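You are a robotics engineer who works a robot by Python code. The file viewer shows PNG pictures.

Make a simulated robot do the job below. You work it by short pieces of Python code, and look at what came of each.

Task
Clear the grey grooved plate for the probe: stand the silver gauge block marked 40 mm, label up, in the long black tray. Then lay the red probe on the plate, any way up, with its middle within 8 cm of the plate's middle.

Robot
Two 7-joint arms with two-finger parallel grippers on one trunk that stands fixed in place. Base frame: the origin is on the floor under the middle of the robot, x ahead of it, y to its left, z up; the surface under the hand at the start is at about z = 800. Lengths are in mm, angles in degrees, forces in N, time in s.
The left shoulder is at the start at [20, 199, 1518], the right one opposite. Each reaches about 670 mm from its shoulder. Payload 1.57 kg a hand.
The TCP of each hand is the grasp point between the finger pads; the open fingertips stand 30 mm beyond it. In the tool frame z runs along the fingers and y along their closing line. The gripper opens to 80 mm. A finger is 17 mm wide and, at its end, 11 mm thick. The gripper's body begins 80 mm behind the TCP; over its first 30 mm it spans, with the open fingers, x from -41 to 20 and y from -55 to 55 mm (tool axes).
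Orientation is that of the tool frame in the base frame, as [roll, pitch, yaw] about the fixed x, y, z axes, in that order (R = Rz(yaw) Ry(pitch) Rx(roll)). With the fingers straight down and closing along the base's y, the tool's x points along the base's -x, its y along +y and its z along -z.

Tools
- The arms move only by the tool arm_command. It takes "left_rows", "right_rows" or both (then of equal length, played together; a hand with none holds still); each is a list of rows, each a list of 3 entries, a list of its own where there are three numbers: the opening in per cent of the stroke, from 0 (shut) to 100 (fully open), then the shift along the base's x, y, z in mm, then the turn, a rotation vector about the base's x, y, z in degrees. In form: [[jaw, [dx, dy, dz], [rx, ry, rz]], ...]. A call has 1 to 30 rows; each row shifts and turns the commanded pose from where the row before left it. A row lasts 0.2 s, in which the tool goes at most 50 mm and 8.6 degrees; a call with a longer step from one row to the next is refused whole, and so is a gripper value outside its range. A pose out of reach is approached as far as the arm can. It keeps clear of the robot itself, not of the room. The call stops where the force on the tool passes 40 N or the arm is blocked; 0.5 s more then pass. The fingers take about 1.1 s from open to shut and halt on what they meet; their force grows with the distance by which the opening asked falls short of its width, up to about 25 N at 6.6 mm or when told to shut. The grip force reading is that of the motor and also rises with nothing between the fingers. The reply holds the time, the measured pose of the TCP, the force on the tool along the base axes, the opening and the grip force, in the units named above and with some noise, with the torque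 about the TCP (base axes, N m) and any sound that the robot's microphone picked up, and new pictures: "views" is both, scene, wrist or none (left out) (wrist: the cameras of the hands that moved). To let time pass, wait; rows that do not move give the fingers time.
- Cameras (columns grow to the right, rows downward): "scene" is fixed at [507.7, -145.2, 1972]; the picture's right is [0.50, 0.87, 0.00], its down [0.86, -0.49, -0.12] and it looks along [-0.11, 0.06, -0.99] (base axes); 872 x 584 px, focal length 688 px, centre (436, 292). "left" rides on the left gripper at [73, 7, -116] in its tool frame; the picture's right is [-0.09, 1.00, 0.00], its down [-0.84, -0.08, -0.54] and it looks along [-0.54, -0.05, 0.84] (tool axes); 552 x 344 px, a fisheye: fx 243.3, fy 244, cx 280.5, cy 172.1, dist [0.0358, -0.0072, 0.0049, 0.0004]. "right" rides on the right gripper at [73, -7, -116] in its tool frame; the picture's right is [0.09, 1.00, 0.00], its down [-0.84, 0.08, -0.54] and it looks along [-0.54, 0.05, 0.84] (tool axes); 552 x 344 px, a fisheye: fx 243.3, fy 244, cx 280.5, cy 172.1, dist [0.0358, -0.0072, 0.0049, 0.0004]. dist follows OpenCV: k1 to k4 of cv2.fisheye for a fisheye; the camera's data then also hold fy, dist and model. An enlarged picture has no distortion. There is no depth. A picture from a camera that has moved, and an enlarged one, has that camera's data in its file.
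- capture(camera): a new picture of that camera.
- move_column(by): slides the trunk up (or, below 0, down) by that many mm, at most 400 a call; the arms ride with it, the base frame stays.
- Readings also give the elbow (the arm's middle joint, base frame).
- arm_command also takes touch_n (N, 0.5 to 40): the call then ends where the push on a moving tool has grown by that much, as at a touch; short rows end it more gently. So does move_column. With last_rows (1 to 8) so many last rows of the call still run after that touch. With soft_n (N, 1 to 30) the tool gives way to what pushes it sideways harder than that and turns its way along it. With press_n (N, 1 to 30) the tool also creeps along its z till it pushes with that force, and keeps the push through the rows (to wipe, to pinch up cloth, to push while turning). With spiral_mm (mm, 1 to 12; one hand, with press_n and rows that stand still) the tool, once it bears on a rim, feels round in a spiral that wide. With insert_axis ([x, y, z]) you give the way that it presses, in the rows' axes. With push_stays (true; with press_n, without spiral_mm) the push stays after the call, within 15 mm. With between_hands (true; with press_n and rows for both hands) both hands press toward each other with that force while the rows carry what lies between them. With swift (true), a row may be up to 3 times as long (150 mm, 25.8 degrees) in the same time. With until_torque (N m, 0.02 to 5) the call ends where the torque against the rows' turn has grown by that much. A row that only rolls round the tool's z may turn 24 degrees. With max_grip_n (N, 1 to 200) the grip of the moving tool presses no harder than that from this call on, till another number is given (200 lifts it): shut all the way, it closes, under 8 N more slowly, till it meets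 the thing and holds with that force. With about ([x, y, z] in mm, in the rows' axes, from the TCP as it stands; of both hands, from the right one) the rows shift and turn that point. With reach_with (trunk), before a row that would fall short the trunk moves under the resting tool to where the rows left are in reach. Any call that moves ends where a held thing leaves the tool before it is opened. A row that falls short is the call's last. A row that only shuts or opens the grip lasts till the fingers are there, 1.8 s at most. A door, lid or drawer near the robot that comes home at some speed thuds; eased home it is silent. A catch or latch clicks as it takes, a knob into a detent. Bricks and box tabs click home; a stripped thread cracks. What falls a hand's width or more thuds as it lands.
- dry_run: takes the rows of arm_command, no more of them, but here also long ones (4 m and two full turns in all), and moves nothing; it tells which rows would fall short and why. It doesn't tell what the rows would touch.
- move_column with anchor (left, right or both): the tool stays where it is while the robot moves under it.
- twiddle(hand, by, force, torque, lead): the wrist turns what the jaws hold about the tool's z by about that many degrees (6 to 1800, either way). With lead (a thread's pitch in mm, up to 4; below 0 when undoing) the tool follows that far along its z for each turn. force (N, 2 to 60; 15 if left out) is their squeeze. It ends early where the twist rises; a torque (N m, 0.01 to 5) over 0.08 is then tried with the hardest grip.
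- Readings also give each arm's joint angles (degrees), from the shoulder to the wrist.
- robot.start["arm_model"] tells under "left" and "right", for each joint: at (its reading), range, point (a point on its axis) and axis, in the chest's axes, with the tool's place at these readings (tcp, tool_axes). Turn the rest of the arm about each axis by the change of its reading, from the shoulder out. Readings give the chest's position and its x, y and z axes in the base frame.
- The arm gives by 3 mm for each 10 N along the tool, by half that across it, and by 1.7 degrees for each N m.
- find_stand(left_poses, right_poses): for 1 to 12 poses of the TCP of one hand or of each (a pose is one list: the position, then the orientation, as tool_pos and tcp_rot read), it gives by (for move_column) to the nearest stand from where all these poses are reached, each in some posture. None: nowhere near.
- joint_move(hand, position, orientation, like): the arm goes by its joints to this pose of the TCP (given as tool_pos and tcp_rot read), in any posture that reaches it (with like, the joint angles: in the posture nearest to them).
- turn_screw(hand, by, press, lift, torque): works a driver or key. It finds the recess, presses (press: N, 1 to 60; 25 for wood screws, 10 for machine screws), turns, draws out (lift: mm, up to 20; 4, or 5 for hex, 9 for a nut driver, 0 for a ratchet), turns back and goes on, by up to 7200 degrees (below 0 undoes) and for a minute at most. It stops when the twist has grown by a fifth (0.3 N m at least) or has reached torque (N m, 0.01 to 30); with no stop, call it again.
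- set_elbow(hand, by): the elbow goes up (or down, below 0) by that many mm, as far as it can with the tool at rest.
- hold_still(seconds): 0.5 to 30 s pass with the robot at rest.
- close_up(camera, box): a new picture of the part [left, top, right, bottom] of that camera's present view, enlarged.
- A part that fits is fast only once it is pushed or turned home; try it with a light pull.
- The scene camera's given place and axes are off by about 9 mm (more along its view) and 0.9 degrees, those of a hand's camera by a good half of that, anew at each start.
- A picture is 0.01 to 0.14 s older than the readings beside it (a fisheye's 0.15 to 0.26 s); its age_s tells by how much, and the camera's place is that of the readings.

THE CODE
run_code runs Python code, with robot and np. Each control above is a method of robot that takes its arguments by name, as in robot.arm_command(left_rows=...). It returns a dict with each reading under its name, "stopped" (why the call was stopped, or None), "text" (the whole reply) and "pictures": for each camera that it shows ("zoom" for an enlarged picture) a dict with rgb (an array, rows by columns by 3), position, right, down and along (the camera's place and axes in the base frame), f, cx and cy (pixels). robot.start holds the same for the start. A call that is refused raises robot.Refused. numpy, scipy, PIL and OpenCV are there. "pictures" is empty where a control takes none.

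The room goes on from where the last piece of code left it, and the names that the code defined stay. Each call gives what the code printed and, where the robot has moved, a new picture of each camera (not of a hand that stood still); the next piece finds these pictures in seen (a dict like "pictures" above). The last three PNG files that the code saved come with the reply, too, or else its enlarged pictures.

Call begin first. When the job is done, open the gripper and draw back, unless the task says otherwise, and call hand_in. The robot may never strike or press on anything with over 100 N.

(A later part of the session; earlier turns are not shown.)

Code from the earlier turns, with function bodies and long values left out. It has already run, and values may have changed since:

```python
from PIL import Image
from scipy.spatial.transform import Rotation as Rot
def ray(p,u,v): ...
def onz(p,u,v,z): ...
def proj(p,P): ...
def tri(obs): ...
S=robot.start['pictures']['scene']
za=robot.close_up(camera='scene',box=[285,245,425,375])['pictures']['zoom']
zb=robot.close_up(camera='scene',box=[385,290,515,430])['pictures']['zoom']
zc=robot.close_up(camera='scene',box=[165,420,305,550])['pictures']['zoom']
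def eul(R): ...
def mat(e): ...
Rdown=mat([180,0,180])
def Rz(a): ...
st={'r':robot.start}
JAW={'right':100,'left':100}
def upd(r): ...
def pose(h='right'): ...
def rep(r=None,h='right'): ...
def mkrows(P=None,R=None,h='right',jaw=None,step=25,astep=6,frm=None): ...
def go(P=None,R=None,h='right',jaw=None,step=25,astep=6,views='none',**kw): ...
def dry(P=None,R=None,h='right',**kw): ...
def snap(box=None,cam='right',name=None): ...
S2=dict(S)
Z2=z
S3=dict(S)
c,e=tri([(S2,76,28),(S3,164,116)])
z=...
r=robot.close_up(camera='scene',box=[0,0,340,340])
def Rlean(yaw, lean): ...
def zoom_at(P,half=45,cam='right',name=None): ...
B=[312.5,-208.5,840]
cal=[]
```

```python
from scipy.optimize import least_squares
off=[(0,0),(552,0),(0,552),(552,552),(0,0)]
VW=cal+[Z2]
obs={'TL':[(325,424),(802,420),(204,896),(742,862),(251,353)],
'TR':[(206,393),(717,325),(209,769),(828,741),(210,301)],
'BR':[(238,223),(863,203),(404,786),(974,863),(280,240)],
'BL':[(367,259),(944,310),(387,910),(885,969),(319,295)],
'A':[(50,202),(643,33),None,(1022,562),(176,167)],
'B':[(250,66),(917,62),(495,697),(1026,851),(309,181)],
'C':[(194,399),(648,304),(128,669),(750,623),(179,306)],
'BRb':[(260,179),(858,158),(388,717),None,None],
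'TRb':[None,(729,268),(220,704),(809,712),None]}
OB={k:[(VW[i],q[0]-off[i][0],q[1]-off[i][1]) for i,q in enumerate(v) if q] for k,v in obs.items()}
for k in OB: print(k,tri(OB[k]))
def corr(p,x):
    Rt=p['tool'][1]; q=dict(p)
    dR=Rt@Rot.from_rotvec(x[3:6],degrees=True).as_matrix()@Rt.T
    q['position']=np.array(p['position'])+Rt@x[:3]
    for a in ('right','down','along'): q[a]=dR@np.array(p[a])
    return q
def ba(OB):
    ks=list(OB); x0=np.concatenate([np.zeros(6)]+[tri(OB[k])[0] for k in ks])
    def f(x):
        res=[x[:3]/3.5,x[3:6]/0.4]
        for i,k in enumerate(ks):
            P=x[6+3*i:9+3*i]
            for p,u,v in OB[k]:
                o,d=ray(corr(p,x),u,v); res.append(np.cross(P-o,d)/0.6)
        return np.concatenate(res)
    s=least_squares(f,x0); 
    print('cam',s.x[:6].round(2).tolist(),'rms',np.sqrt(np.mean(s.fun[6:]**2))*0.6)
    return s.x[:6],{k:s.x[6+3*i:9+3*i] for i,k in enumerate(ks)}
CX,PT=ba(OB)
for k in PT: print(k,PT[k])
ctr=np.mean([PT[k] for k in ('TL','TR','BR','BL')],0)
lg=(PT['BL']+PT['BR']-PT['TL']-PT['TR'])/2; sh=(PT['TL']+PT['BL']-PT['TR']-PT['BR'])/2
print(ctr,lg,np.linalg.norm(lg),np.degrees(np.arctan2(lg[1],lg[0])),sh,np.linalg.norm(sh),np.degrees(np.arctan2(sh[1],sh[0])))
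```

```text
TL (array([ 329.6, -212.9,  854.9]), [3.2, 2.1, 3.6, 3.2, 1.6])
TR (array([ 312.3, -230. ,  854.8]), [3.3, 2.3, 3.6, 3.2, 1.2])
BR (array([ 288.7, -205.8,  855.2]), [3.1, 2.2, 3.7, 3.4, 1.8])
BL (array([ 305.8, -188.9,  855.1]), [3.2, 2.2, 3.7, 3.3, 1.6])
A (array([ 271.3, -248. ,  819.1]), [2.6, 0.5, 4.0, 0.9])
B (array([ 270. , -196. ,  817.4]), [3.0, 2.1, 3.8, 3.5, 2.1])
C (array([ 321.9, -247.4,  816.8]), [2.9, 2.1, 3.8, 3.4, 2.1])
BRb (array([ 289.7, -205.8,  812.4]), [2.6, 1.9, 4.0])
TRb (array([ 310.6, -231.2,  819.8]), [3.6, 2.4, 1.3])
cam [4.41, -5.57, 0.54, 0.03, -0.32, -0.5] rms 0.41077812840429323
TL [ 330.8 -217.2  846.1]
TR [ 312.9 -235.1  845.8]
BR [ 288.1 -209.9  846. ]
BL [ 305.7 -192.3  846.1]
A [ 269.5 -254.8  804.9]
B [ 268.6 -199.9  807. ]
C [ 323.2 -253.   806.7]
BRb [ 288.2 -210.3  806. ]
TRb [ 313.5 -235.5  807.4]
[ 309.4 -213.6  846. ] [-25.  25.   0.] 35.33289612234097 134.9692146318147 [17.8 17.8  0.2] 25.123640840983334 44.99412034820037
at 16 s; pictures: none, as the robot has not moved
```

```python
def zoomc(P,half=45,name=None):
    p=snap(); p['tool']=pose(); u,v=proj(corr(p,CX),P)
    box=[int(max(0,u-half)),int(max(0,v-half)),int(min(552,u+half)),int(min(344,v+half))]
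    z=snap(box,'right',name); z['tool']=pose(); return z
p=snap(); p['tool']=pose(); pc=corr(p,CX)
for s in (-40,40): print(proj(pc,p['tool'][0]+p['tool'][1]@np.array([8,s,30])),proj(p,p['tool'][0]+p['tool'][1]@np.array([8,s,30])))
T=[425,-85,805]
tv=[]
for P,R in [([380,-130,935],Rlean(44,5)),([410,-80,930],Rlean(-30,10))]:
    go(P,R); upd(robot.hold_still(seconds=0.5)); tv.append(zoomc(T,75))
Image.fromarray(tv[0]['rgb']).save('a.png');Image.fromarray(tv[1]['rgb']).save('b.png')
```

```text
[227.7 134. ] [220.3 128.9]
[345.6 145. ] [339.7 138.8]
t 17.5 stop None | pos [380.5, -131.6, 935.9] rot [179.7, 5.4, -136.4] F [-0.5, -0.5, 0.0] T [0.01, 0.01, 0.0] w 80.2 gf 0.0 
   elbow [219.3, -305.6, 1116.2] q [64.4, 32.7, -66.2, 93.1, 68.3, -94.6, 10.3] chest [-0.1, -0.6, 1197.9]
t 20.9 stop None | pos [409.2, -78.8, 930.7] rot [-179.7, 10.0, 149.8] F [0.6, 0.3, -0.4] T [0.01, -0.02, -0.01] w 80.2 gf 0.1 
   elbow [238.8, -231.7, 1101.8] q [63.7, 13.2, -64.2, 79.1, 50.3, -101.7, 84.8] chest [0.1, 0.3, 1197.5]
at 21 s; pictures: scene, right, a.png, b.png
```

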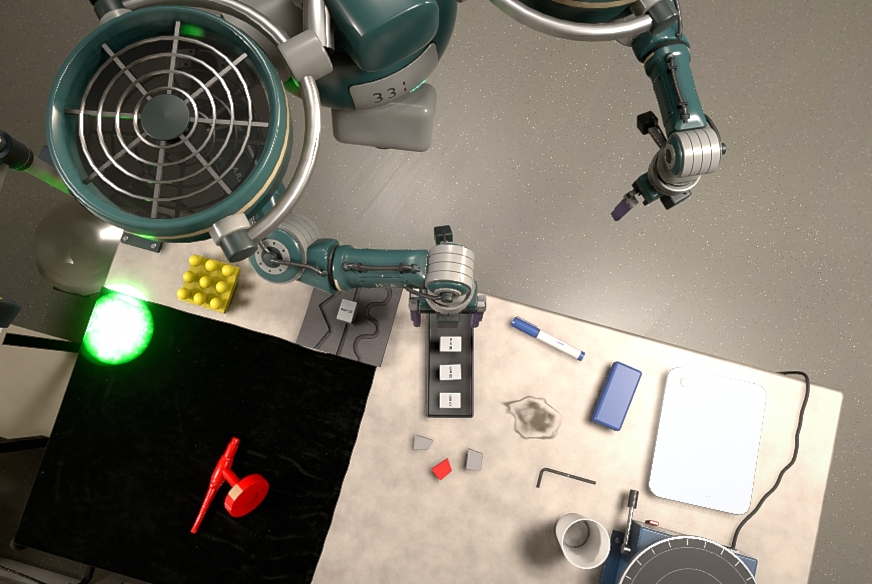

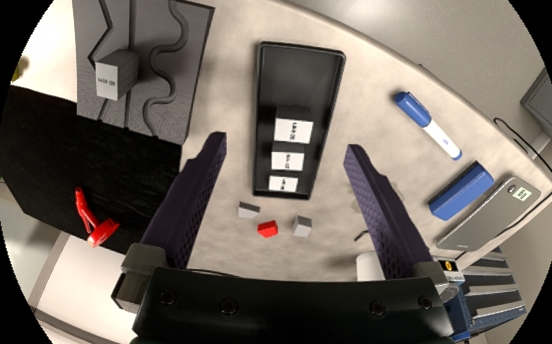

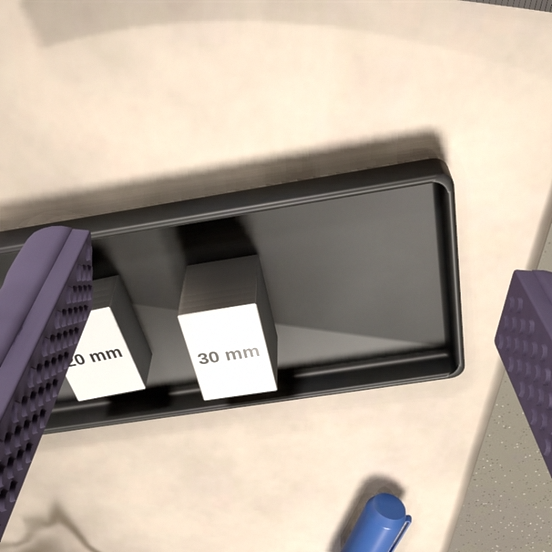

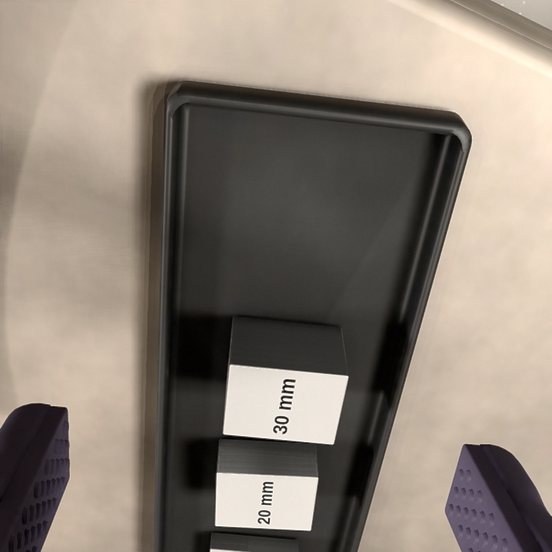

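```python
a_,b_=corr(tv[0],CX),corr(tv[1],CX)
Q={}
for k,qa,qb in [('TL',(178,314),(222,434)),('TR',(255,303),(228,365)),('BR',(277,391),(348,376)),('BL',(203,400),(335,444)),('TRb',(258,255),(232,316)),('fl',(433,183),(187,105)),('fr',(444,341),(447,134)),('riml',(448,180),(172,100)),('rimr',(459,372),(466,142))]:
    Q[k],e=tri([(a_,*qa),(b_,*qb)]); print(k,Q[k],e)
c30=np.mean([Q[k] for k in ('TL','TR','BR','BL')],0); print(c30)
u=np.array([np.cos(np.radians(-30)),np.sin(np.radians(-30)),0]); w=np.array([-u[1],u[0],0])
for k in Q: print(k,((Q[k]-c30)@u).round(1),((Q[k]-c30)@w).round(1))
for q in [(165,110),(157,540),(468,160),(362,540)]:
    P=onz(b_,*q,805); print(q,P,((P-c30)@u).round(1),((P-c30)@w).round(1))
```

```text
TL [ 444.8 -110.5  830.6] [0.4, 0.4]
TR [423.3 -98.2 830.8] [0.2, 0.2]
BR [440.8 -67.  831.1] [0.1, 0.1]
BL [463.8 -79.2 829.5] [0.2, 0.2]
TRb [423.2 -97.8 801.2] [0.0, 0.0]
fl [362.6 -82.7 803.3] [0.4, 0.4]
fr [399.  -20.9 793.6] [1.5, 1.5]
riml [358.  -84.3 811. ] [0.2, 0.2]
rimr [397.2 -18.3 811. ] [1.2, 1.2]
[443.2 -88.7 830.5]
TL 12.3 -18.0
TR -12.5 -18.1
BR -12.9 17.6
BL 13.1 18.5
TRb -12.8 -17.9
fl -72.8 -35.0
fr -72.1 36.7
riml -76.0 -38.7
rimr -75.0 38.0
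(165, 110) [360.6 -88.3 805. ] -71.7 -40.8
(157, 540) [ 498.5 -166.2  805. ] 86.6 -39.4
(468, 160) [405.5 -18.1 805. ] -67.9 42.3
(362, 540) [531.  -90.1 805. ] 76.7 42.8
at 21 s; pictures: none, as the robot has not moved
```

```python
PLACE=c30-43*u; print(PLACE)
RG=Rlean(45,0)
go([309.4,-213.6,915],RG,jaw=85)
go([309.4,-213.6,885],RG,step=15)
r=go([309.4,-213.6,849],RG,step=8,touch_n=5)
upd(robot.hold_still(seconds=0.5)); rep()
z=snap([200,70,370,240],name='a.png')
```

```text
[405.9 -67.2 830.5]
t 24.4 stop None | pos [306.3, -215.8, 914.0] rot [-179.8, 0.0, -134.9] F [-0.5, 0.3, -0.1] T [0.01, -0.01, 0.0] w 67.8 gf 0.1 
   elbow [156.3, -377.9, 1117.9] q [54.9, 54.2, -64.1, 113.6, 70.4, -94.3, 9.0] chest [0.1, 0.3, 1197.6]
t 25.3 stop None | pos [310.9, -211.3, 884.4] rot [179.6, -0.2, -135.0] F [0.6, 0.7, 0.5] T [0.0, -0.01, 0.01] w 67.8 gf 0.2 
   elbow [155.8, -374.1, 1103.2] q [51.9, 52.1, -66.1, 109.3, 66.9, -90.5, 7.3] chest [0.1, 0.3, 1197.6]
t 27.2 stop None | pos [308.8, -215.0, 849.4] rot [-180.0, 0.1, -135.0] F [-0.1, -1.0, -0.1] T [0.0, 0.01, 0.0] w 67.8 gf 0.1 
   elbow [150.8, -369.0, 1090.9] q [47.8, 50.8, -68.2, 105.1, 62.2, -84.8, 5.5] chest [0.1, 0.3, 1197.6]
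t 27.7 stop None | pos [308.8, -214.9, 849.5] rot [-179.9, 0.2, -135.1] F [-0.4, 0.1, -0.7] T [0.03, 0.0, -0.03] w 67.8 gf 0.0 
   elbow [150.8, -369.0, 1090.9] q [47.8, 50.8, -68.2, 105.2, 62.2, -84.8, 5.6] chest [0.1, 0.3, 1197.6]
at 28 s; pictures: scene, right, a.png
```

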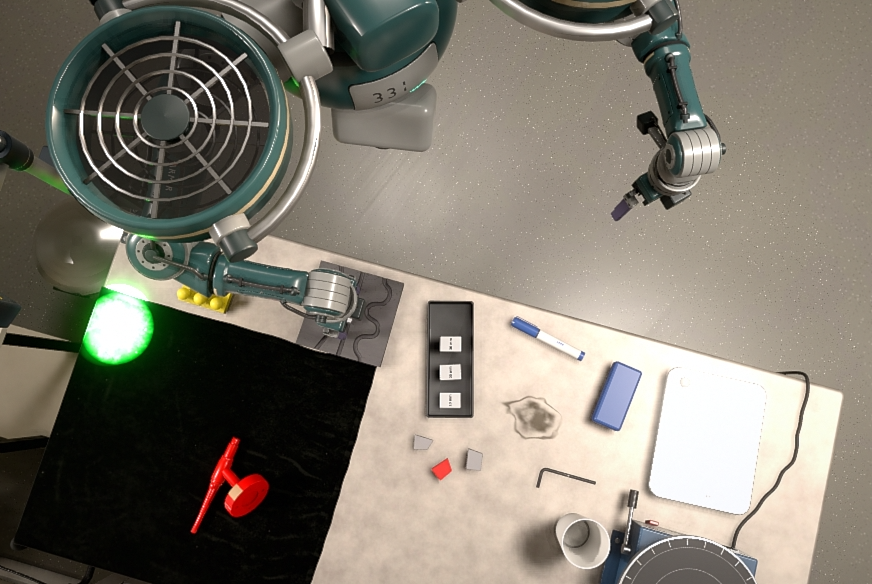

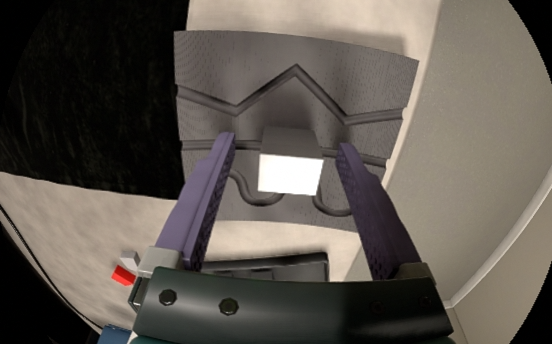

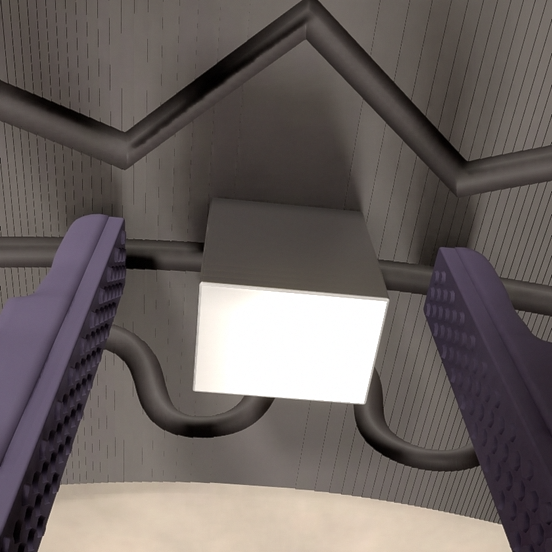

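```python
def grip(j,h='right',n=1,**kw):
    JAW[h]=j
    r=upd(robot.arm_command(**{h+'_rows':[[j,[0,0,0],[0,0,0]]]*n},views='none',**kw)); rep(r,h); return r
def rel(d,rv=(0,0,0),h='right',step=25,astep=6,**kw):
    d=np.array(d,float); rv=np.array(rv,float)
    n=int(max(1,np.ceil(np.linalg.norm(d)/step),np.ceil(np.linalg.norm(rv)/astep)))
    r=upd(robot.arm_command(**{h+'_rows':[[JAW[h],(d/n).tolist(),(rv/n).tolist()]]*n},views='none',**kw)); rep(r,h); return r
rel([0,1.2,0])
grip(55); grip(0,n=3)
GP=pose()
rel([0,0,20],step=5)
upd(robot.hold_still(seconds=0.8)); rep()
z=snap([200,70,370,240],name='a.png')
```

```text
t 28.0 stop None | pos [310.8, -214.0, 849.1] rot [-179.9, 0.2, -135.1] F [-0.7, 0.6, -1.1] T [-0.03, 0.03, 0.01] w 67.8 gf 0.1 
   elbow [157.3, -366.8, 1092.4] q [47.9, 50.6, -68.2, 105.1, 62.1, -84.9, 5.7] chest [0.1, 0.3, 1197.6]
t 28.8 stop None | pos [310.8, -214.1, 849.1] rot [-179.9, 0.2, -135.1] F [-0.8, -0.1, -0.3] T [0.01, 0.02, 0.0] w 44.1 gf 0.2 
   elbow [157.3, -366.8, 1092.4] q [47.9, 50.6, -68.2, 105.0, 62.1, -84.9, 5.7] chest [0.1, 0.3, 1197.6]
t 30.4 stop None | pos [310.8, -214.1, 849.1] rot [-179.9, 0.2, -135.1] F [0.2, -0.5, -0.4] T [-0.05, 0.01, 0.01] w 34.4 gf 24.7 
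   elbow [157.3, -366.8, 1092.4] q [47.9, 50.6, -68.2, 105.1, 62.1, -84.9, 5.7] chest [0.1, 0.3, 1197.6]
t 31.6 stop None | pos [310.8, -214.4, 869.9] rot [-179.9, 0.1, -135.1] F [-0.4, -0.3, -0.2] T [0.01, 0.01, 0.0] w 34.4 gf 24.4 
   elbow [154.7, -372.9, 1096.0] q [50.0, 51.6, -66.7, 107.7, 64.5, -88.2, 6.5] chest [0.1, 0.3, 1197.5]
t 32.4 stop None | pos [310.8, -214.2, 869.7] rot [-179.9, 0.2, -135.1] F [-0.9, 0.0, -1.2] T [0.03, 0.02, -0.01] w 34.4 gf 25.0 
   elbow [154.7, -372.9, 1096.0] q [49.9, 51.6, -66.7, 107.7, 64.5, -88.1, 6.5] chest [0.1, 0.3, 1197.5]
at 32 s; pictures: scene, right, a.png
```

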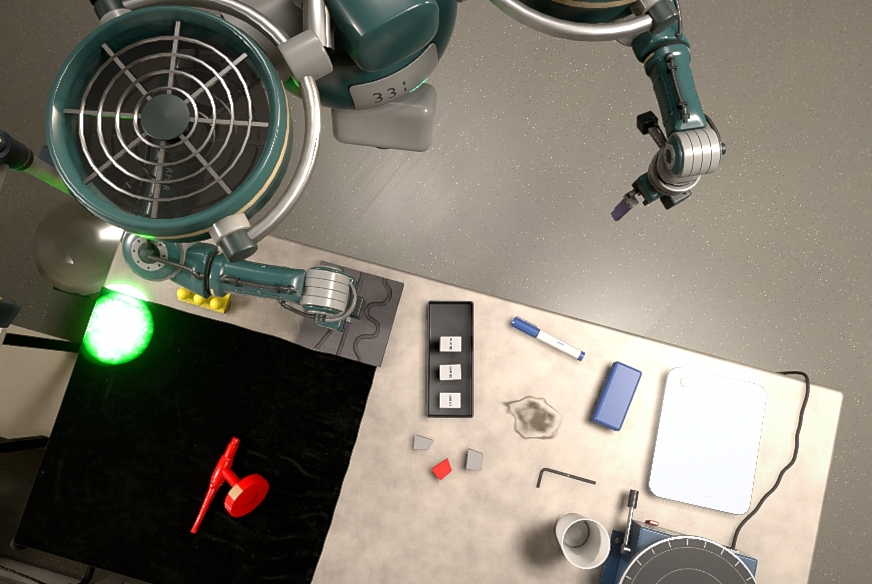

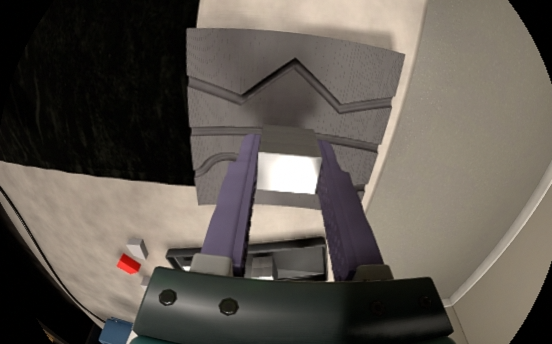

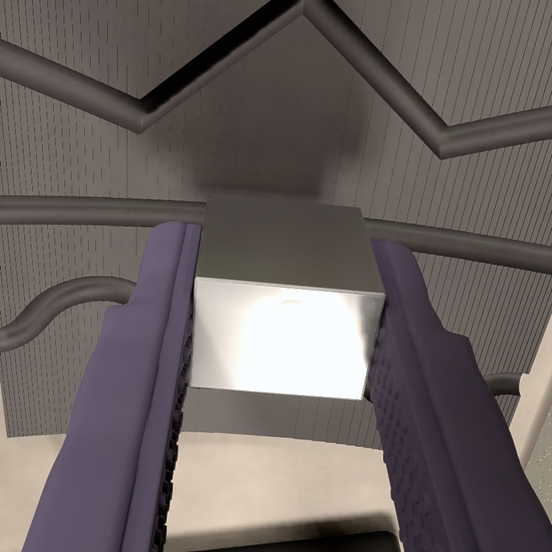

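```python
RP=Rlean(-30,0)
rel([0,0,35],step=15)
dry([406,-67.2,905],RP)
go([406,-67.2,905],RP,step=15,astep=5)
go([406,-67.2,868],RP,step=10,touch_n=5)
upd(robot.hold_still(seconds=0.6)); rep()
z=snap([190,40,390,240],name='a.png')
```

```text
t 33.5 stop None | pos [309.0, -213.0, 905.2] rot [-179.9, 0.1, -135.1] F [0.7, 0.8, -0.4] T [0.0, 0.0, -0.01] w 34.4 gf 24.8 
   elbow [157.7, -377.4, 1115.4] q [54.7, 53.4, -65.9, 111.8, 69.2, -92.5, 8.7] chest [-1.0, 0.6, 1199.3]
every row is in reach
t 36.8 stop None | pos [407.4, -67.8, 905.3] rot [-180.0, 0.2, 149.9] F [0.4, -0.5, -0.7] T [-0.03, 0.01, -0.03] w 34.4 gf 25.2 
   elbow [238.6, -214.8, 1103.3] q [62.8, 9.0, -61.7, 64.8, 55.3, -97.5, 76.6] chest [-0.9, 0.7, 1199.3]
t 38.8 stop None | pos [407.2, -67.7, 868.7] rot [180.0, -0.3, 150.0] F [0.7, -1.1, -0.2] T [-0.01, -0.02, 0.01] w 34.4 gf 25.2 
   elbow [233.5, -206.4, 1087.6] q [59.5, 7.4, -62.9, 59.3, 53.1, -91.7, 73.8] chest [-0.9, 0.6, 1199.3]
t 39.4 stop None | pos [407.0, -67.8, 868.3] rot [180.0, -0.3, 150.0] F [0.2, -0.2, -1.6] T [0.03, -0.02, 0.05] w 34.4 gf 24.6 
   elbow [233.5, -206.4, 1087.6] q [59.4, 7.5, -62.9, 59.3, 53.1, -91.7, 73.9] chest [-1.0, 0.6, 1199.3]
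at 39 s; pictures: scene, right, a.png
```

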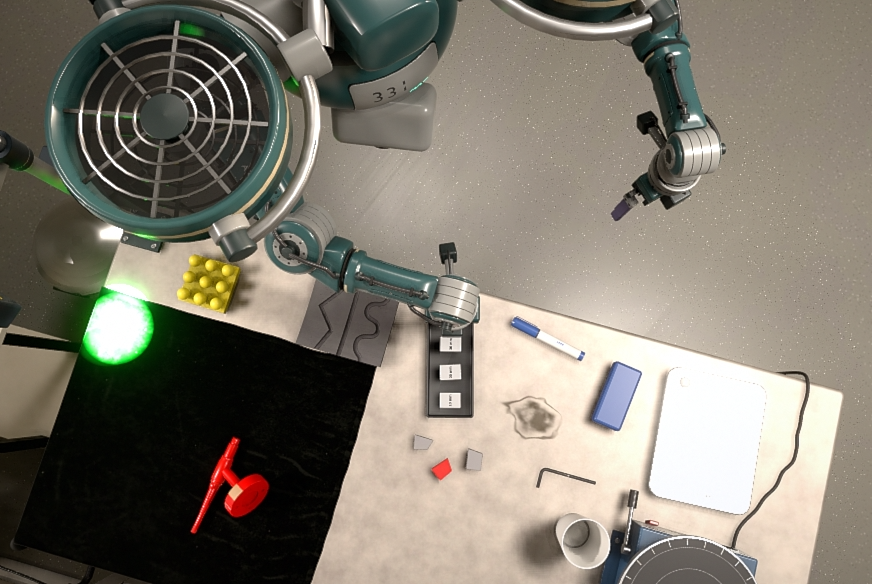

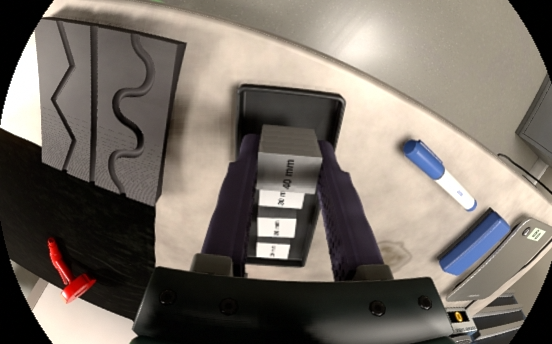

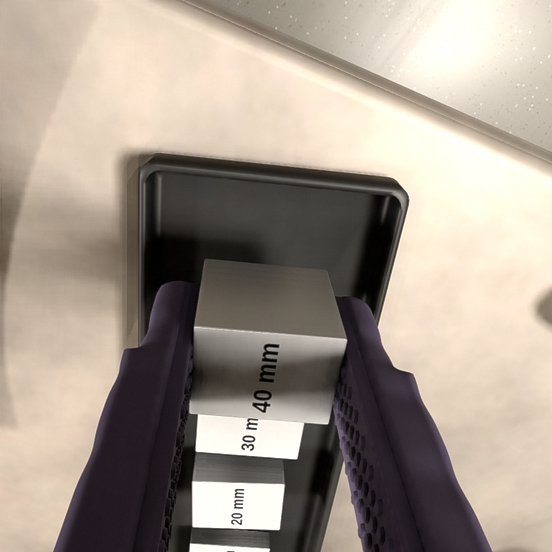

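```python
rel([-1,0.5,-16],step=4,touch_n=4)
if not st['r']['stopped']:
    rel([0,0,-14],step=1.0,touch_n=3)
upd(robot.hold_still(seconds=0.6)); rep()
z=snap([190,40,390,240],name='a.png')
```

```text
t 40.8 stop None | pos [404.3, -68.8, 851.6] rot [180.0, -0.3, 150.0] F [1.1, 0.1, -1.0] T [0.02, 0.02, -0.01] w 34.4 gf 24.6 
   elbow [228.5, -205.0, 1083.4] q [58.0, 6.7, -63.5, 56.8, 52.1, -89.0, 72.7] chest [-1.0, 0.6, 1199.3]
t 43.6 stop stopped in row 11 (right hand): the force on the tool changed by as much as was asked; the commanded pose now lies on the row's line, as far along as the tool got | pos [405.8, -66.3, 843.0] rot [179.9, -0.3, 150.1] F [0.3, 1.0, -0.2] T [0.03, -0.03, -0.03] w 34.4 gf 24.4 
   elbow [228.4, -199.2, 1081.1] q [57.5, 5.6, -63.7, 53.9, 51.5, -87.1, 71.6] chest [-0.9, 0.6, 1199.3]
t 44.2 stop None | pos [405.8, -66.4, 843.0] rot [179.9, -0.3, 150.0] F [1.4, -0.4, -0.9] T [0.05, 0.0, 0.0] w 34.4 gf 25.4 
   elbow [228.4, -199.2, 1081.1] q [57.5, 5.6, -63.7, 53.9, 51.6, -87.1, 71.6] chest [-0.9, 0.6, 1199.3]
at 44 s; pictures: scene, right, a.png
```

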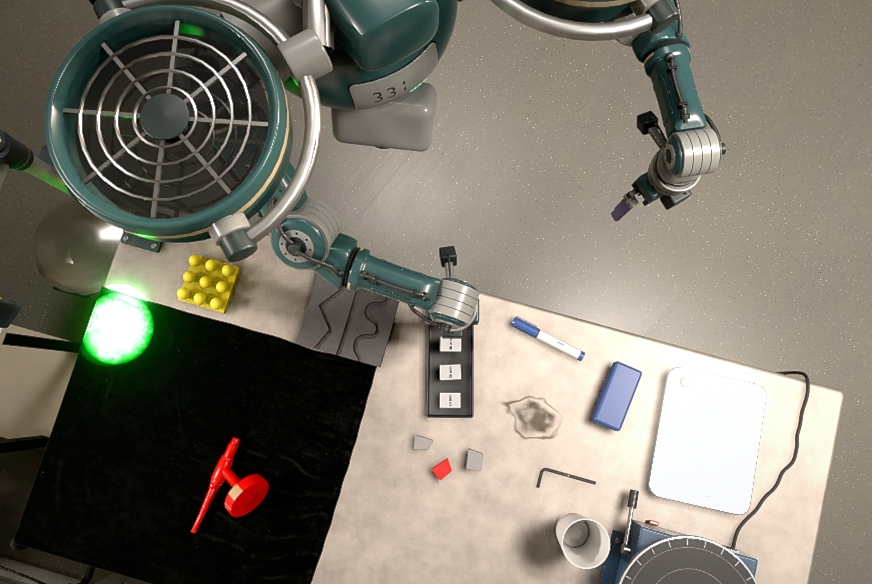

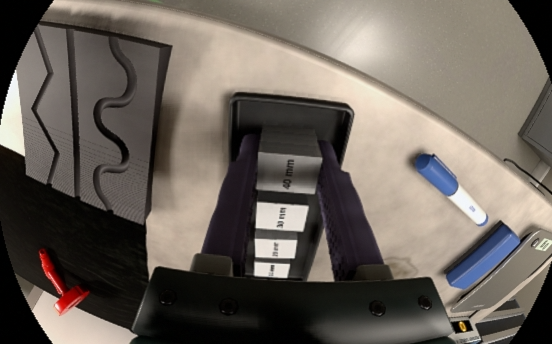

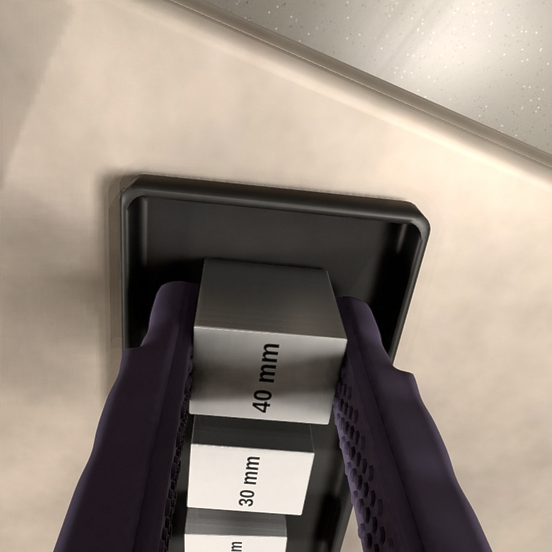

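```python
grip(47,n=2); grip(58,n=2)
rel([0,0,20],step=5); rel([0,0,65],step=15)
upd(robot.hold_still(seconds=0.5))
z=zoomc([420,-75,820],70,name='a.png')
```

```text
t 45.0 stop None | pos [405.8, -66.4, 843.0] rot [179.9, -0.3, 150.0] F [0.0, -0.5, 0.0] T [0.0, 0.04, 0.01] w 37.2 gf 0.1 
   elbow [228.4, -199.2, 1081.1] q [57.5, 5.6, -63.7, 53.9, 51.5, -87.1, 71.6] chest [-0.9, 0.6, 1199.3]
t 46.0 stop None | pos [405.8, -66.4, 843.0] rot [179.9, -0.3, 150.0] F [-0.8, 0.6, -0.5] T [-0.04, 0.02, 0.0] w 46.6 gf 0.1 
   elbow [228.4, -199.2, 1081.1] q [57.5, 5.6, -63.7, 53.8, 51.5, -87.1, 71.6] chest [-0.9, 0.6, 1199.3]
t 47.2 stop None | pos [405.9, -67.3, 862.4] rot [179.9, -0.2, 150.0] F [-0.6, -0.3, 0.8] T [0.0, 0.04, 0.01] w 46.6 gf 0.1 
   elbow [232.5, -205.9, 1082.7] q [58.7, 7.0, -62.7, 58.5, 52.3, -91.0, 73.4] chest [-0.9, 0.6, 1199.3]
t 48.5 stop None | pos [405.7, -68.0, 927.9] rot [179.9, -0.2, 150.0] F [-0.2, -0.8, 0.0] T [-0.01, -0.02, -0.01] w 46.6 gf 0.0 
   elbow [241.5, -215.0, 1107.4] q [64.2, 8.9, -58.7, 66.7, 55.5, -101.8, 76.9] chest [-0.9, 0.6, 1199.3]
at 49 s; pictures: scene, right, a.png
```

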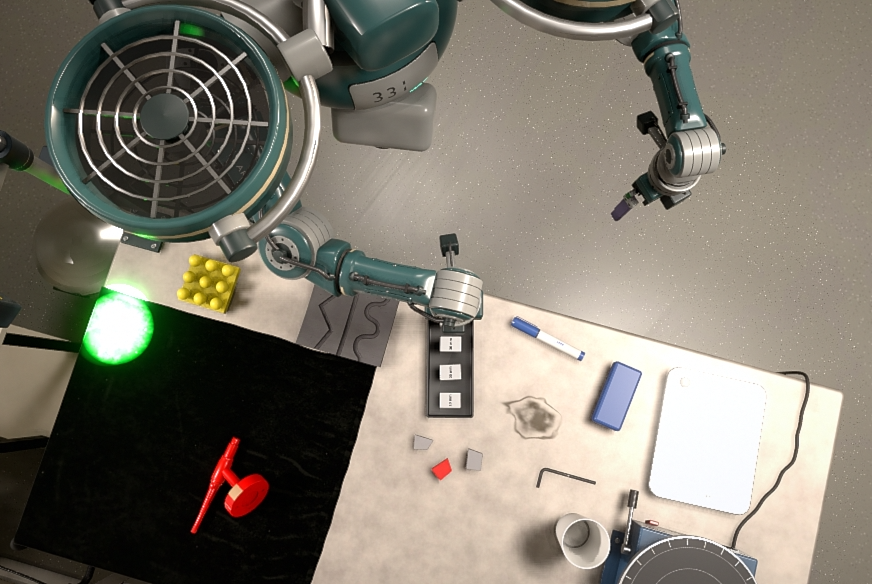

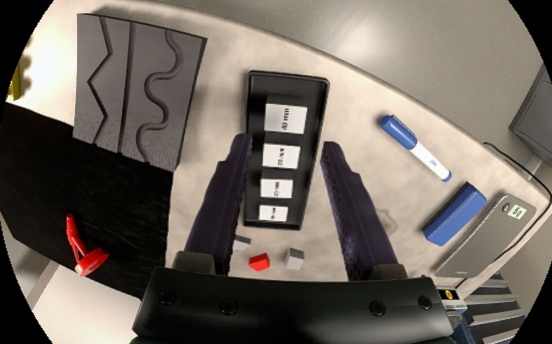

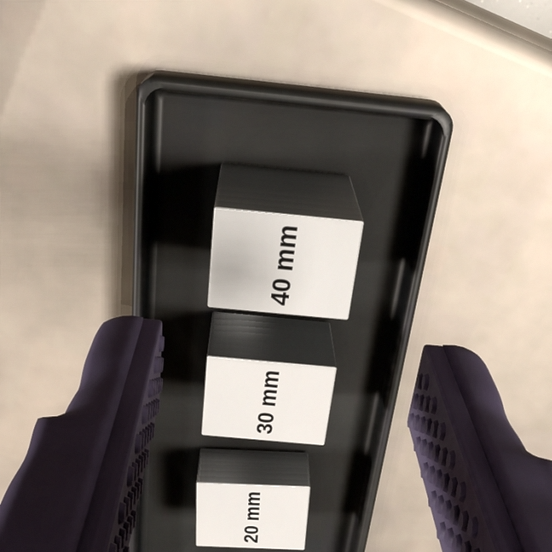

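```python
PC=[309,-213,808]
pv=[zoomc(PC,100)]
go([340,-200,945],Rlean(0,0),jaw=100); upd(robot.hold_still(seconds=0.5)); pv.append(zoomc(PC,110))
go([345,-250,945],Rlean(-45,0)); upd(robot.hold_still(seconds=0.5)); pv.append(zoomc(PC,110))
for i,n in enumerate('abc'): Image.fromarray(pv[i]['rgb']).save(n+'.png')
```

```text
t 50.7 stop None | pos [339.9, -199.6, 945.6] rot [-179.7, 0.3, -179.8] F [0.4, -0.6, -0.6] T [-0.01, 0.03, 0.01] w 80.0 gf 0.1 
   elbow [184.4, -350.7, 1114.6] q [58.3, 45.2, -58.3, 105.1, 70.3, -102.8, 51.3] chest [-0.8, 0.7, 1199.8]
t 53.2 stop None | pos [343.4, -250.6, 943.7] rot [179.6, -0.3, 135.1] F [-0.1, 0.3, -0.3] T [0.0, -0.04, 0.0] w 80.0 gf 0.1 
   elbow [164.0, -377.3, 1118.1] q [53.2, 51.6, -50.7, 101.7, 70.2, -102.1, 85.2] chest [-0.9, 0.6, 1199.8]
at 54 s; pictures: scene, right, a.png, b.png, c.png
```

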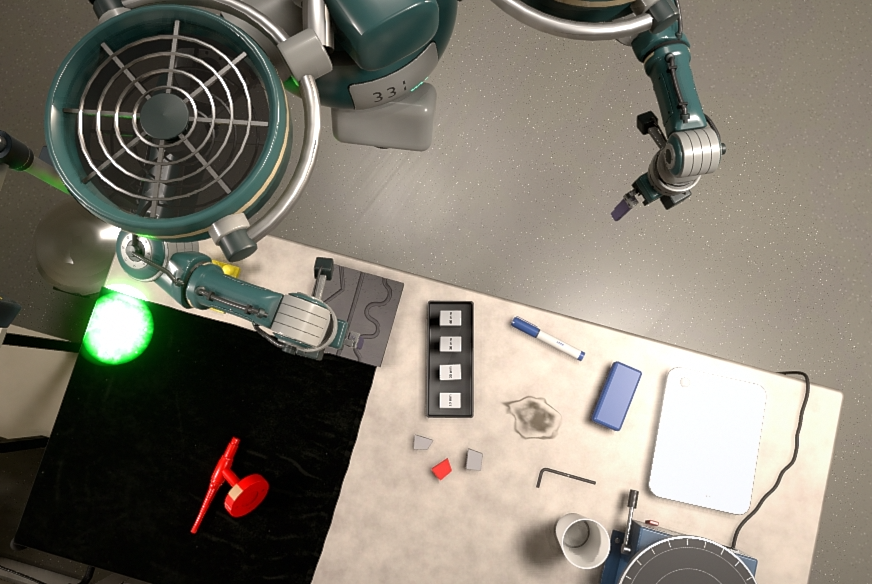

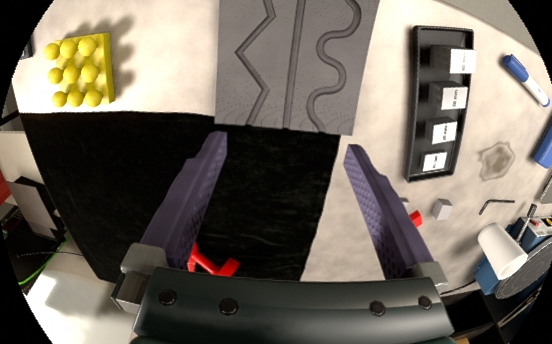

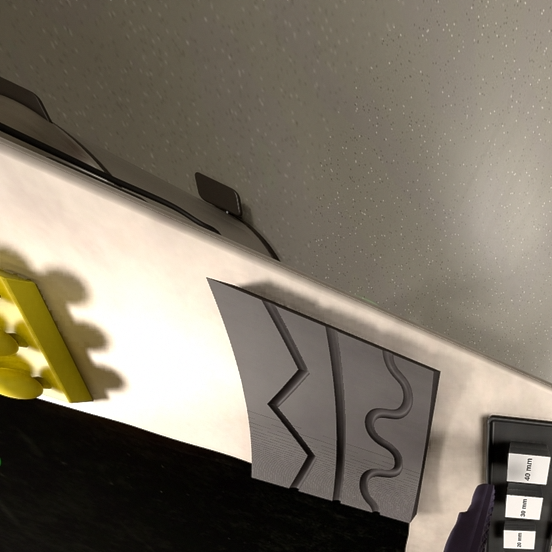

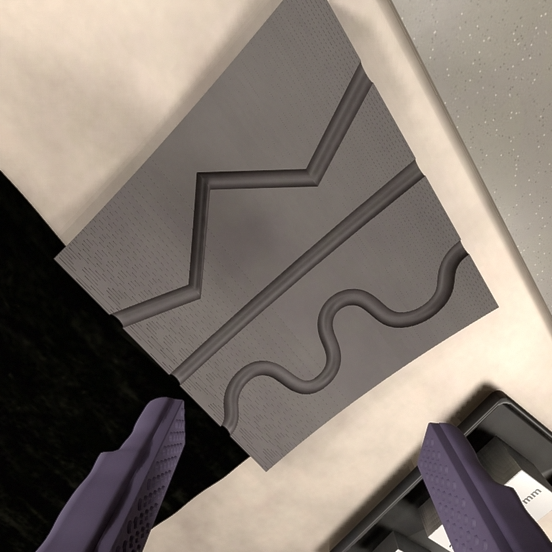

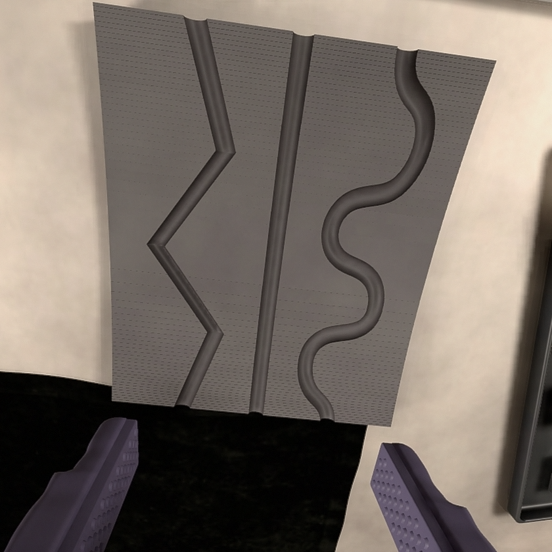

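```python
pa,pb,pc=[corr(p,CX) for p in pv]
PL={}
for k,o in {'nearL':[(pa,206,277),(pc,93,2)],'nearR':[(pa,434,371),(pb,498,307),(pc,496,60)],'farR':[(pa,409,523),(pb,267,471),(pc,391,426)],'farL':[(pa,252,476),(pb,54,258),(pc,112,401)]}.items():
    PL[k],e=tri(o); print(k,PL[k],e)
PCEN=np.mean(list(PL.values()),0); print(PCEN)
PR=[455,-520,815]
qv=[]
for P,R in [([370,-390,950],Rlean(-40,15)),([430,-440,925],Rlean(-40,25))]:
    dry(P,R)
go([370,-390,950],Rlean(-40,15)); upd(robot.hold_still(seconds=0.5)); qv.append(zoomc(PR,60,name='a.png'))
```

```text
nearL [ 203.  -211.4  819.7] [0.3, 0.3]
nearR [ 308.6 -105.1  818.2] [0.3, 0.6, 0.7]
farR [ 414.  -211.   821.8] [0.8, 0.9, 0.7]
farL [ 308.8 -318.8  818.7] [0.1, 0.7, 0.8]
[ 308.6 -211.6  819.6]
every row is in reach
every row is in reach
t 55.3 stop None | pos [371.5, -390.7, 950.8] rot [-180.0, 15.1, 140.2] F [0.3, -0.3, 0.3] T [-0.02, -0.01, 0.0] w 80.0 gf 0.1 
   elbow [113.9, -414.0, 1144.9] q [49.2, 67.5, -48.0, 95.0, 62.7, -87.3, 61.0] chest [-1.0, 0.6, 1199.8]
at 56 s; pictures: scene, right, a.png
```

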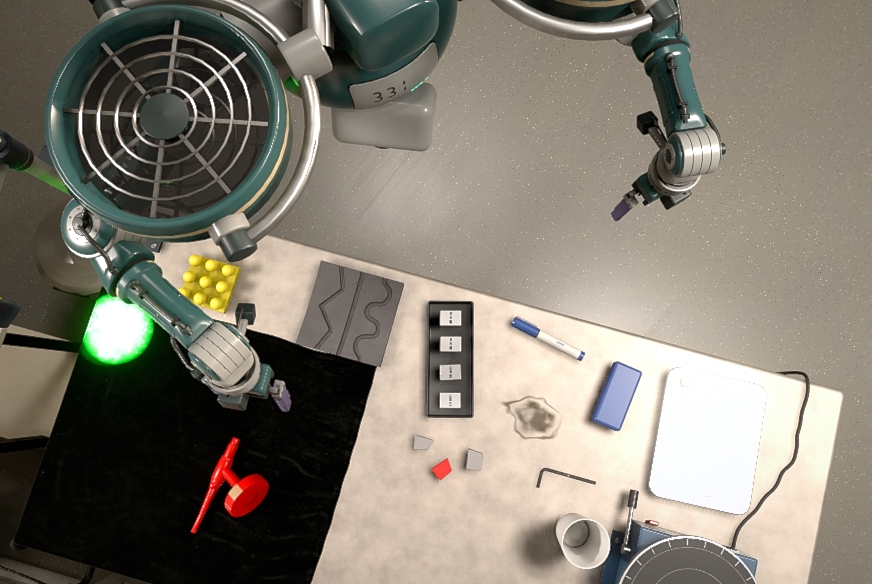

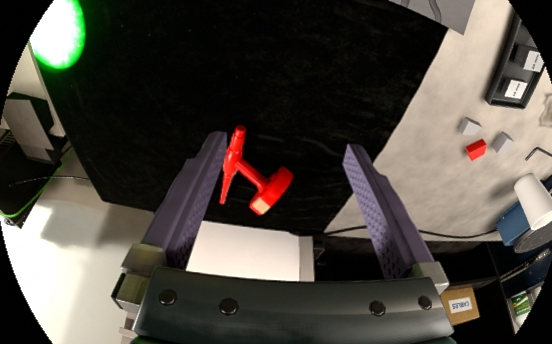

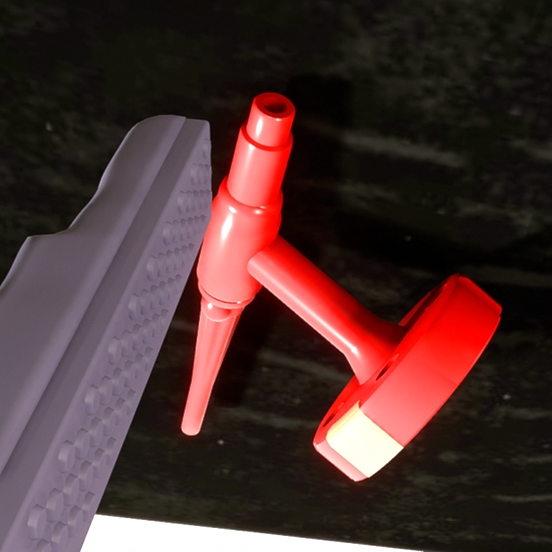

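```python
r=upd(robot.set_elbow(hand='right',by=-80)); rep(); 
r=robot.close_up(camera='scene',box=[0,100,260,400]); Image.fromarray(r['pictures']['zoom']['rgb']).save('a.png')
```

```text
t 57.2 stop None | pos [371.4, -390.5, 951.1] rot [180.0, 15.0, 140.0] F [-0.6, 0.1, 0.1] T [0.03, 0.02, 0.0] w 80.0 gf 0.1 
   elbow [123.6, -371.6, 1066.4] q [29.5, 46.6, -7.3, 95.0, 39.2, -107.0, 45.2] chest [-0.9, 0.8, 1199.2]
at 57 s; pictures: scene, a.png
```

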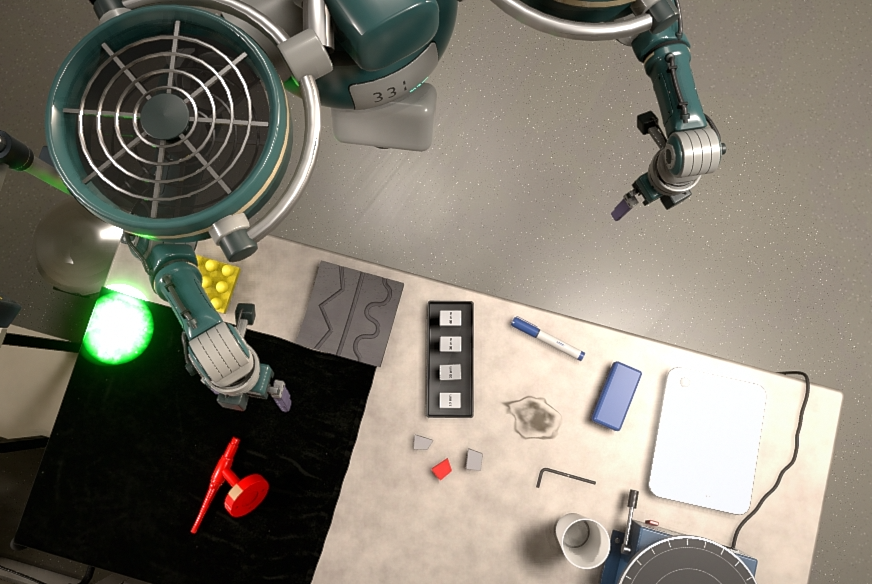

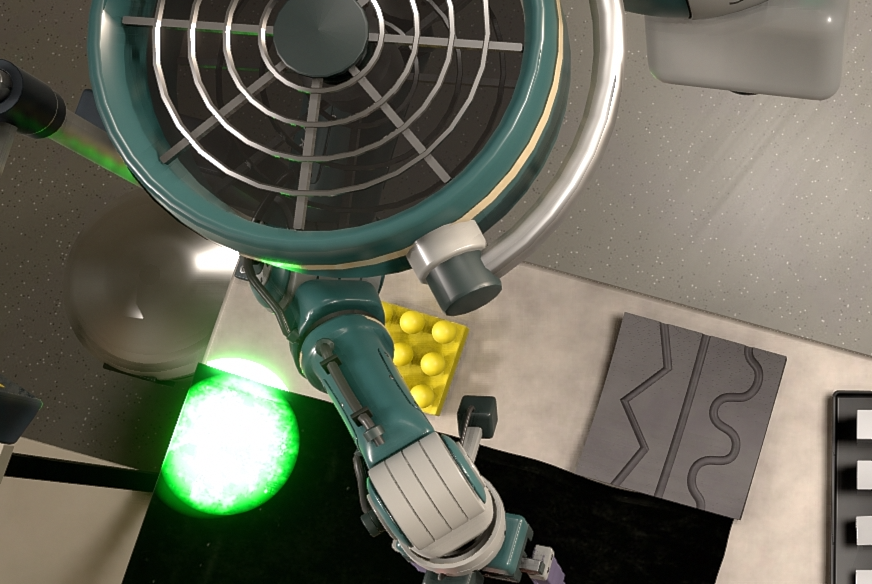

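```python
def Rgen(az,lean,spin):
    # tool z leans by 'lean' toward azimuth az; 'spin' = yaw of the un-leaned hand
    ax=np.array([np.sin(np.radians(az)),-np.cos(np.radians(az)),0])
    return Rot.from_rotvec(ax*lean,degrees=True).as_matrix()@Rz(spin)@Rdown
print(Rgen(-40,25,-40)[:,2].round(2).tolist())
dry([425,-480,935],Rgen(-40,27,-50))
go([425,-480,935],Rgen(-40,27,-50)); upd(robot.hold_still(seconds=0.5)); qv.append(zoomc(PR,75,name='a.png'))
dry([480,-440,930],Rgen(-30,27,-95))
go([480,-440,930],Rgen(-30,27,-95)); upd(robot.hold_still(seconds=0.5)); qv.append(zoomc(PR,85,name='b.png'))
```

```text
[0.32, -0.27, -0.91]
every row is in reach
t 58.7 stop None | pos [422.9, -479.2, 935.2] rot [175.0, 26.5, 128.7] F [0.0, 0.7, 0.1] T [0.01, -0.02, -0.02] w 80.0 gf 0.2 
   elbow [138.6, -370.5, 1076.6] q [35.1, 46.0, -7.8, 71.9, 29.4, -83.7, 40.8] chest [-0.9, 0.6, 1199.2]
every row is in reach
t 61.1 stop None | pos [480.3, -439.6, 929.7] rot [155.3, 11.1, 82.8] F [0.0, 0.1, -0.7] T [0.03, 0.01, -0.01] w 80.0 gf 0.0 
   elbow [193.2, -318.9, 1083.7] q [48.3, 31.1, -2.8, 54.2, 16.8, -78.8, 78.5] chest [-0.8, 0.6, 1199.2]
at 62 s; pictures: scene, right, a.png, b.png
```

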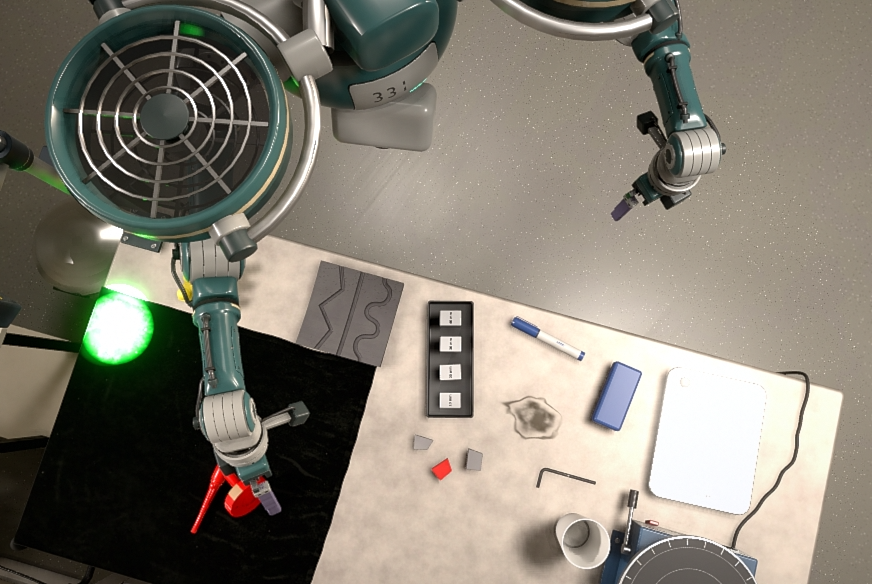

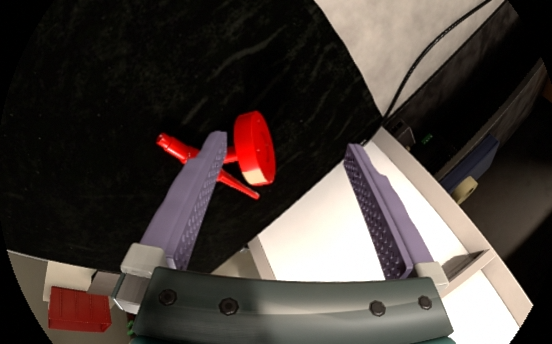

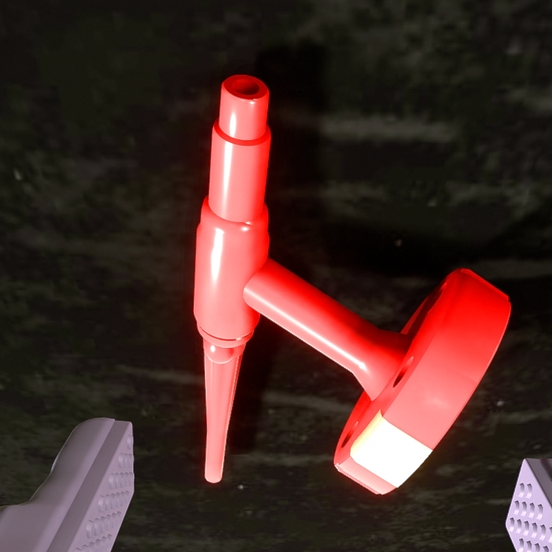

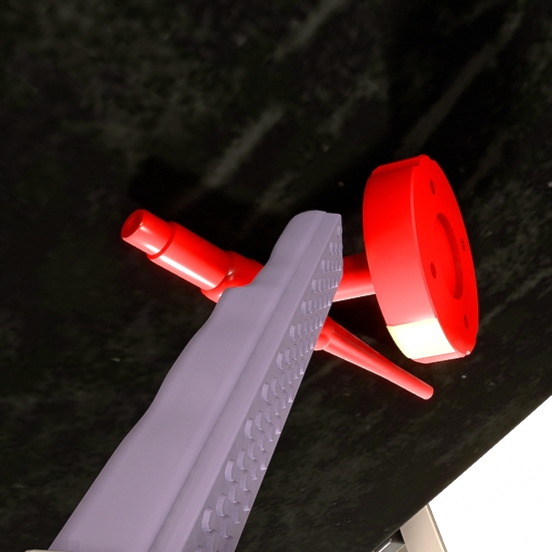

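```python
q0,q1,q2=[corr(p,CX) for p in qv]
E1,e=tri([(q0,273,104),(q1,245,87),(q2,132,224)]);print('short end',E1,e)
E2,e=tri([(q0,190,433),(q1,213,479),(q2,430,394)]);print('tip',E2,e)
J,e=tri([(q0,262,258),(q1,257,283)]);print('junction',J,e)
TP=[]
for o in zip([(360,401),(402,447),(370,476),(327,438)],[(381,413),(432,450),(398,487),(350,452)],[(387,326),(436,318),(454,350),(410,359)]):
    P,e=tri([(q,*x) for q,x in zip((q0,q1,q2),o)]);TP.append(P);print('tape',P,e)
print(np.linalg.norm(E2-E1),np.degrees(np.arctan2(*(E2-E1)[[1,0]])))
# scene camera correction
sp=[(za,283,69,PL['nearL']),(za,656,171,PL['nearR']),(za,550,548,PL['farR']),(za,169,441,PL['farL']),(za,381,242,PT['BR']),(za,444,259,PT['BL']),(za,417,349,PT['TL']),(za,353,331,PT['TR']),
(zb,397,195,Q['TR']),(zb,482,195,Q['BR']),(zb,482,256,Q['BL']),(zb,396,256,Q['TL']),(zc,442,82,E1),(zc,250,503,E2)]
def scorr(p,x):
    q=dict(p);dR=Rot.from_rotvec(x[3:],degrees=True).as_matrix();q['position']=p['position']+x[:3]
    for a in ('right','down','along'): q[a]=dR@np.array(p[a])
    return q
def f(x):
    res=[x[:3]/10,x[3:]/0.9]
    for p,a,b,P in sp:
        o,d=ray(scorr(p,x),a,b); res.append(np.cross(P-o,d)/1.0)
    return np.concatenate(res)
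s=least_squares(f,np.zeros(6));SX=s.x;print(SX,np.linalg.norm(s.fun[6:].reshape(-1,3),axis=1))
zcc=scorr(zc,SX); Sc=scorr(S,SX)
print('post',onz(Sc,144,225,803),'spot',onz(Sc,118,326,800))
print('disc face centre',tri([(zcc,503,354),(q2,451,256)]))
print('tape scene',tri([(zcc,441,289),(q1,381,413),(q2,387,326)]))
```

```text
short end [ 401.5 -479.8  809.2] [0.9, 1.4, 0.7]
tip [ 503.6 -613.   810.8] [1.3, 1.7, 0.5]
junction [ 430.9 -506.4  831.7] [0.4, 0.4]
tape [ 470.2 -497.5  862.7] [0.5, 1.5, 1.6]
tape [ 484.3 -491.2  871.7] [1.1, 1.5, 0.6]
tape [ 490.8 -508.3  872.6] [0.7, 1.1, 0.4]
tape [ 477.1 -515.1  864.3] [0.7, 2.2, 1.6]
167.88982004047003 -52.53851023958437
[ 2.   1.6 21.9  0.4  1.6  0.3] [1.6 1.8 3.1 1.3 0.4 0.8 1.  0.9 1.1 0.4 2.  0.9 1.8 1.6]
post [ -12.5 -457.9  803. ] spot [ 127.1 -577.5  800. ]
disc face centre (array([ 501.6, -497.1,  839.6]), [0.7, 0.7])
tape scene (array([ 470.6, -498.5,  862.3]), [1.0, 2.1, 1.2])
at 62 s; pictures: none, as the robot has not moved
```

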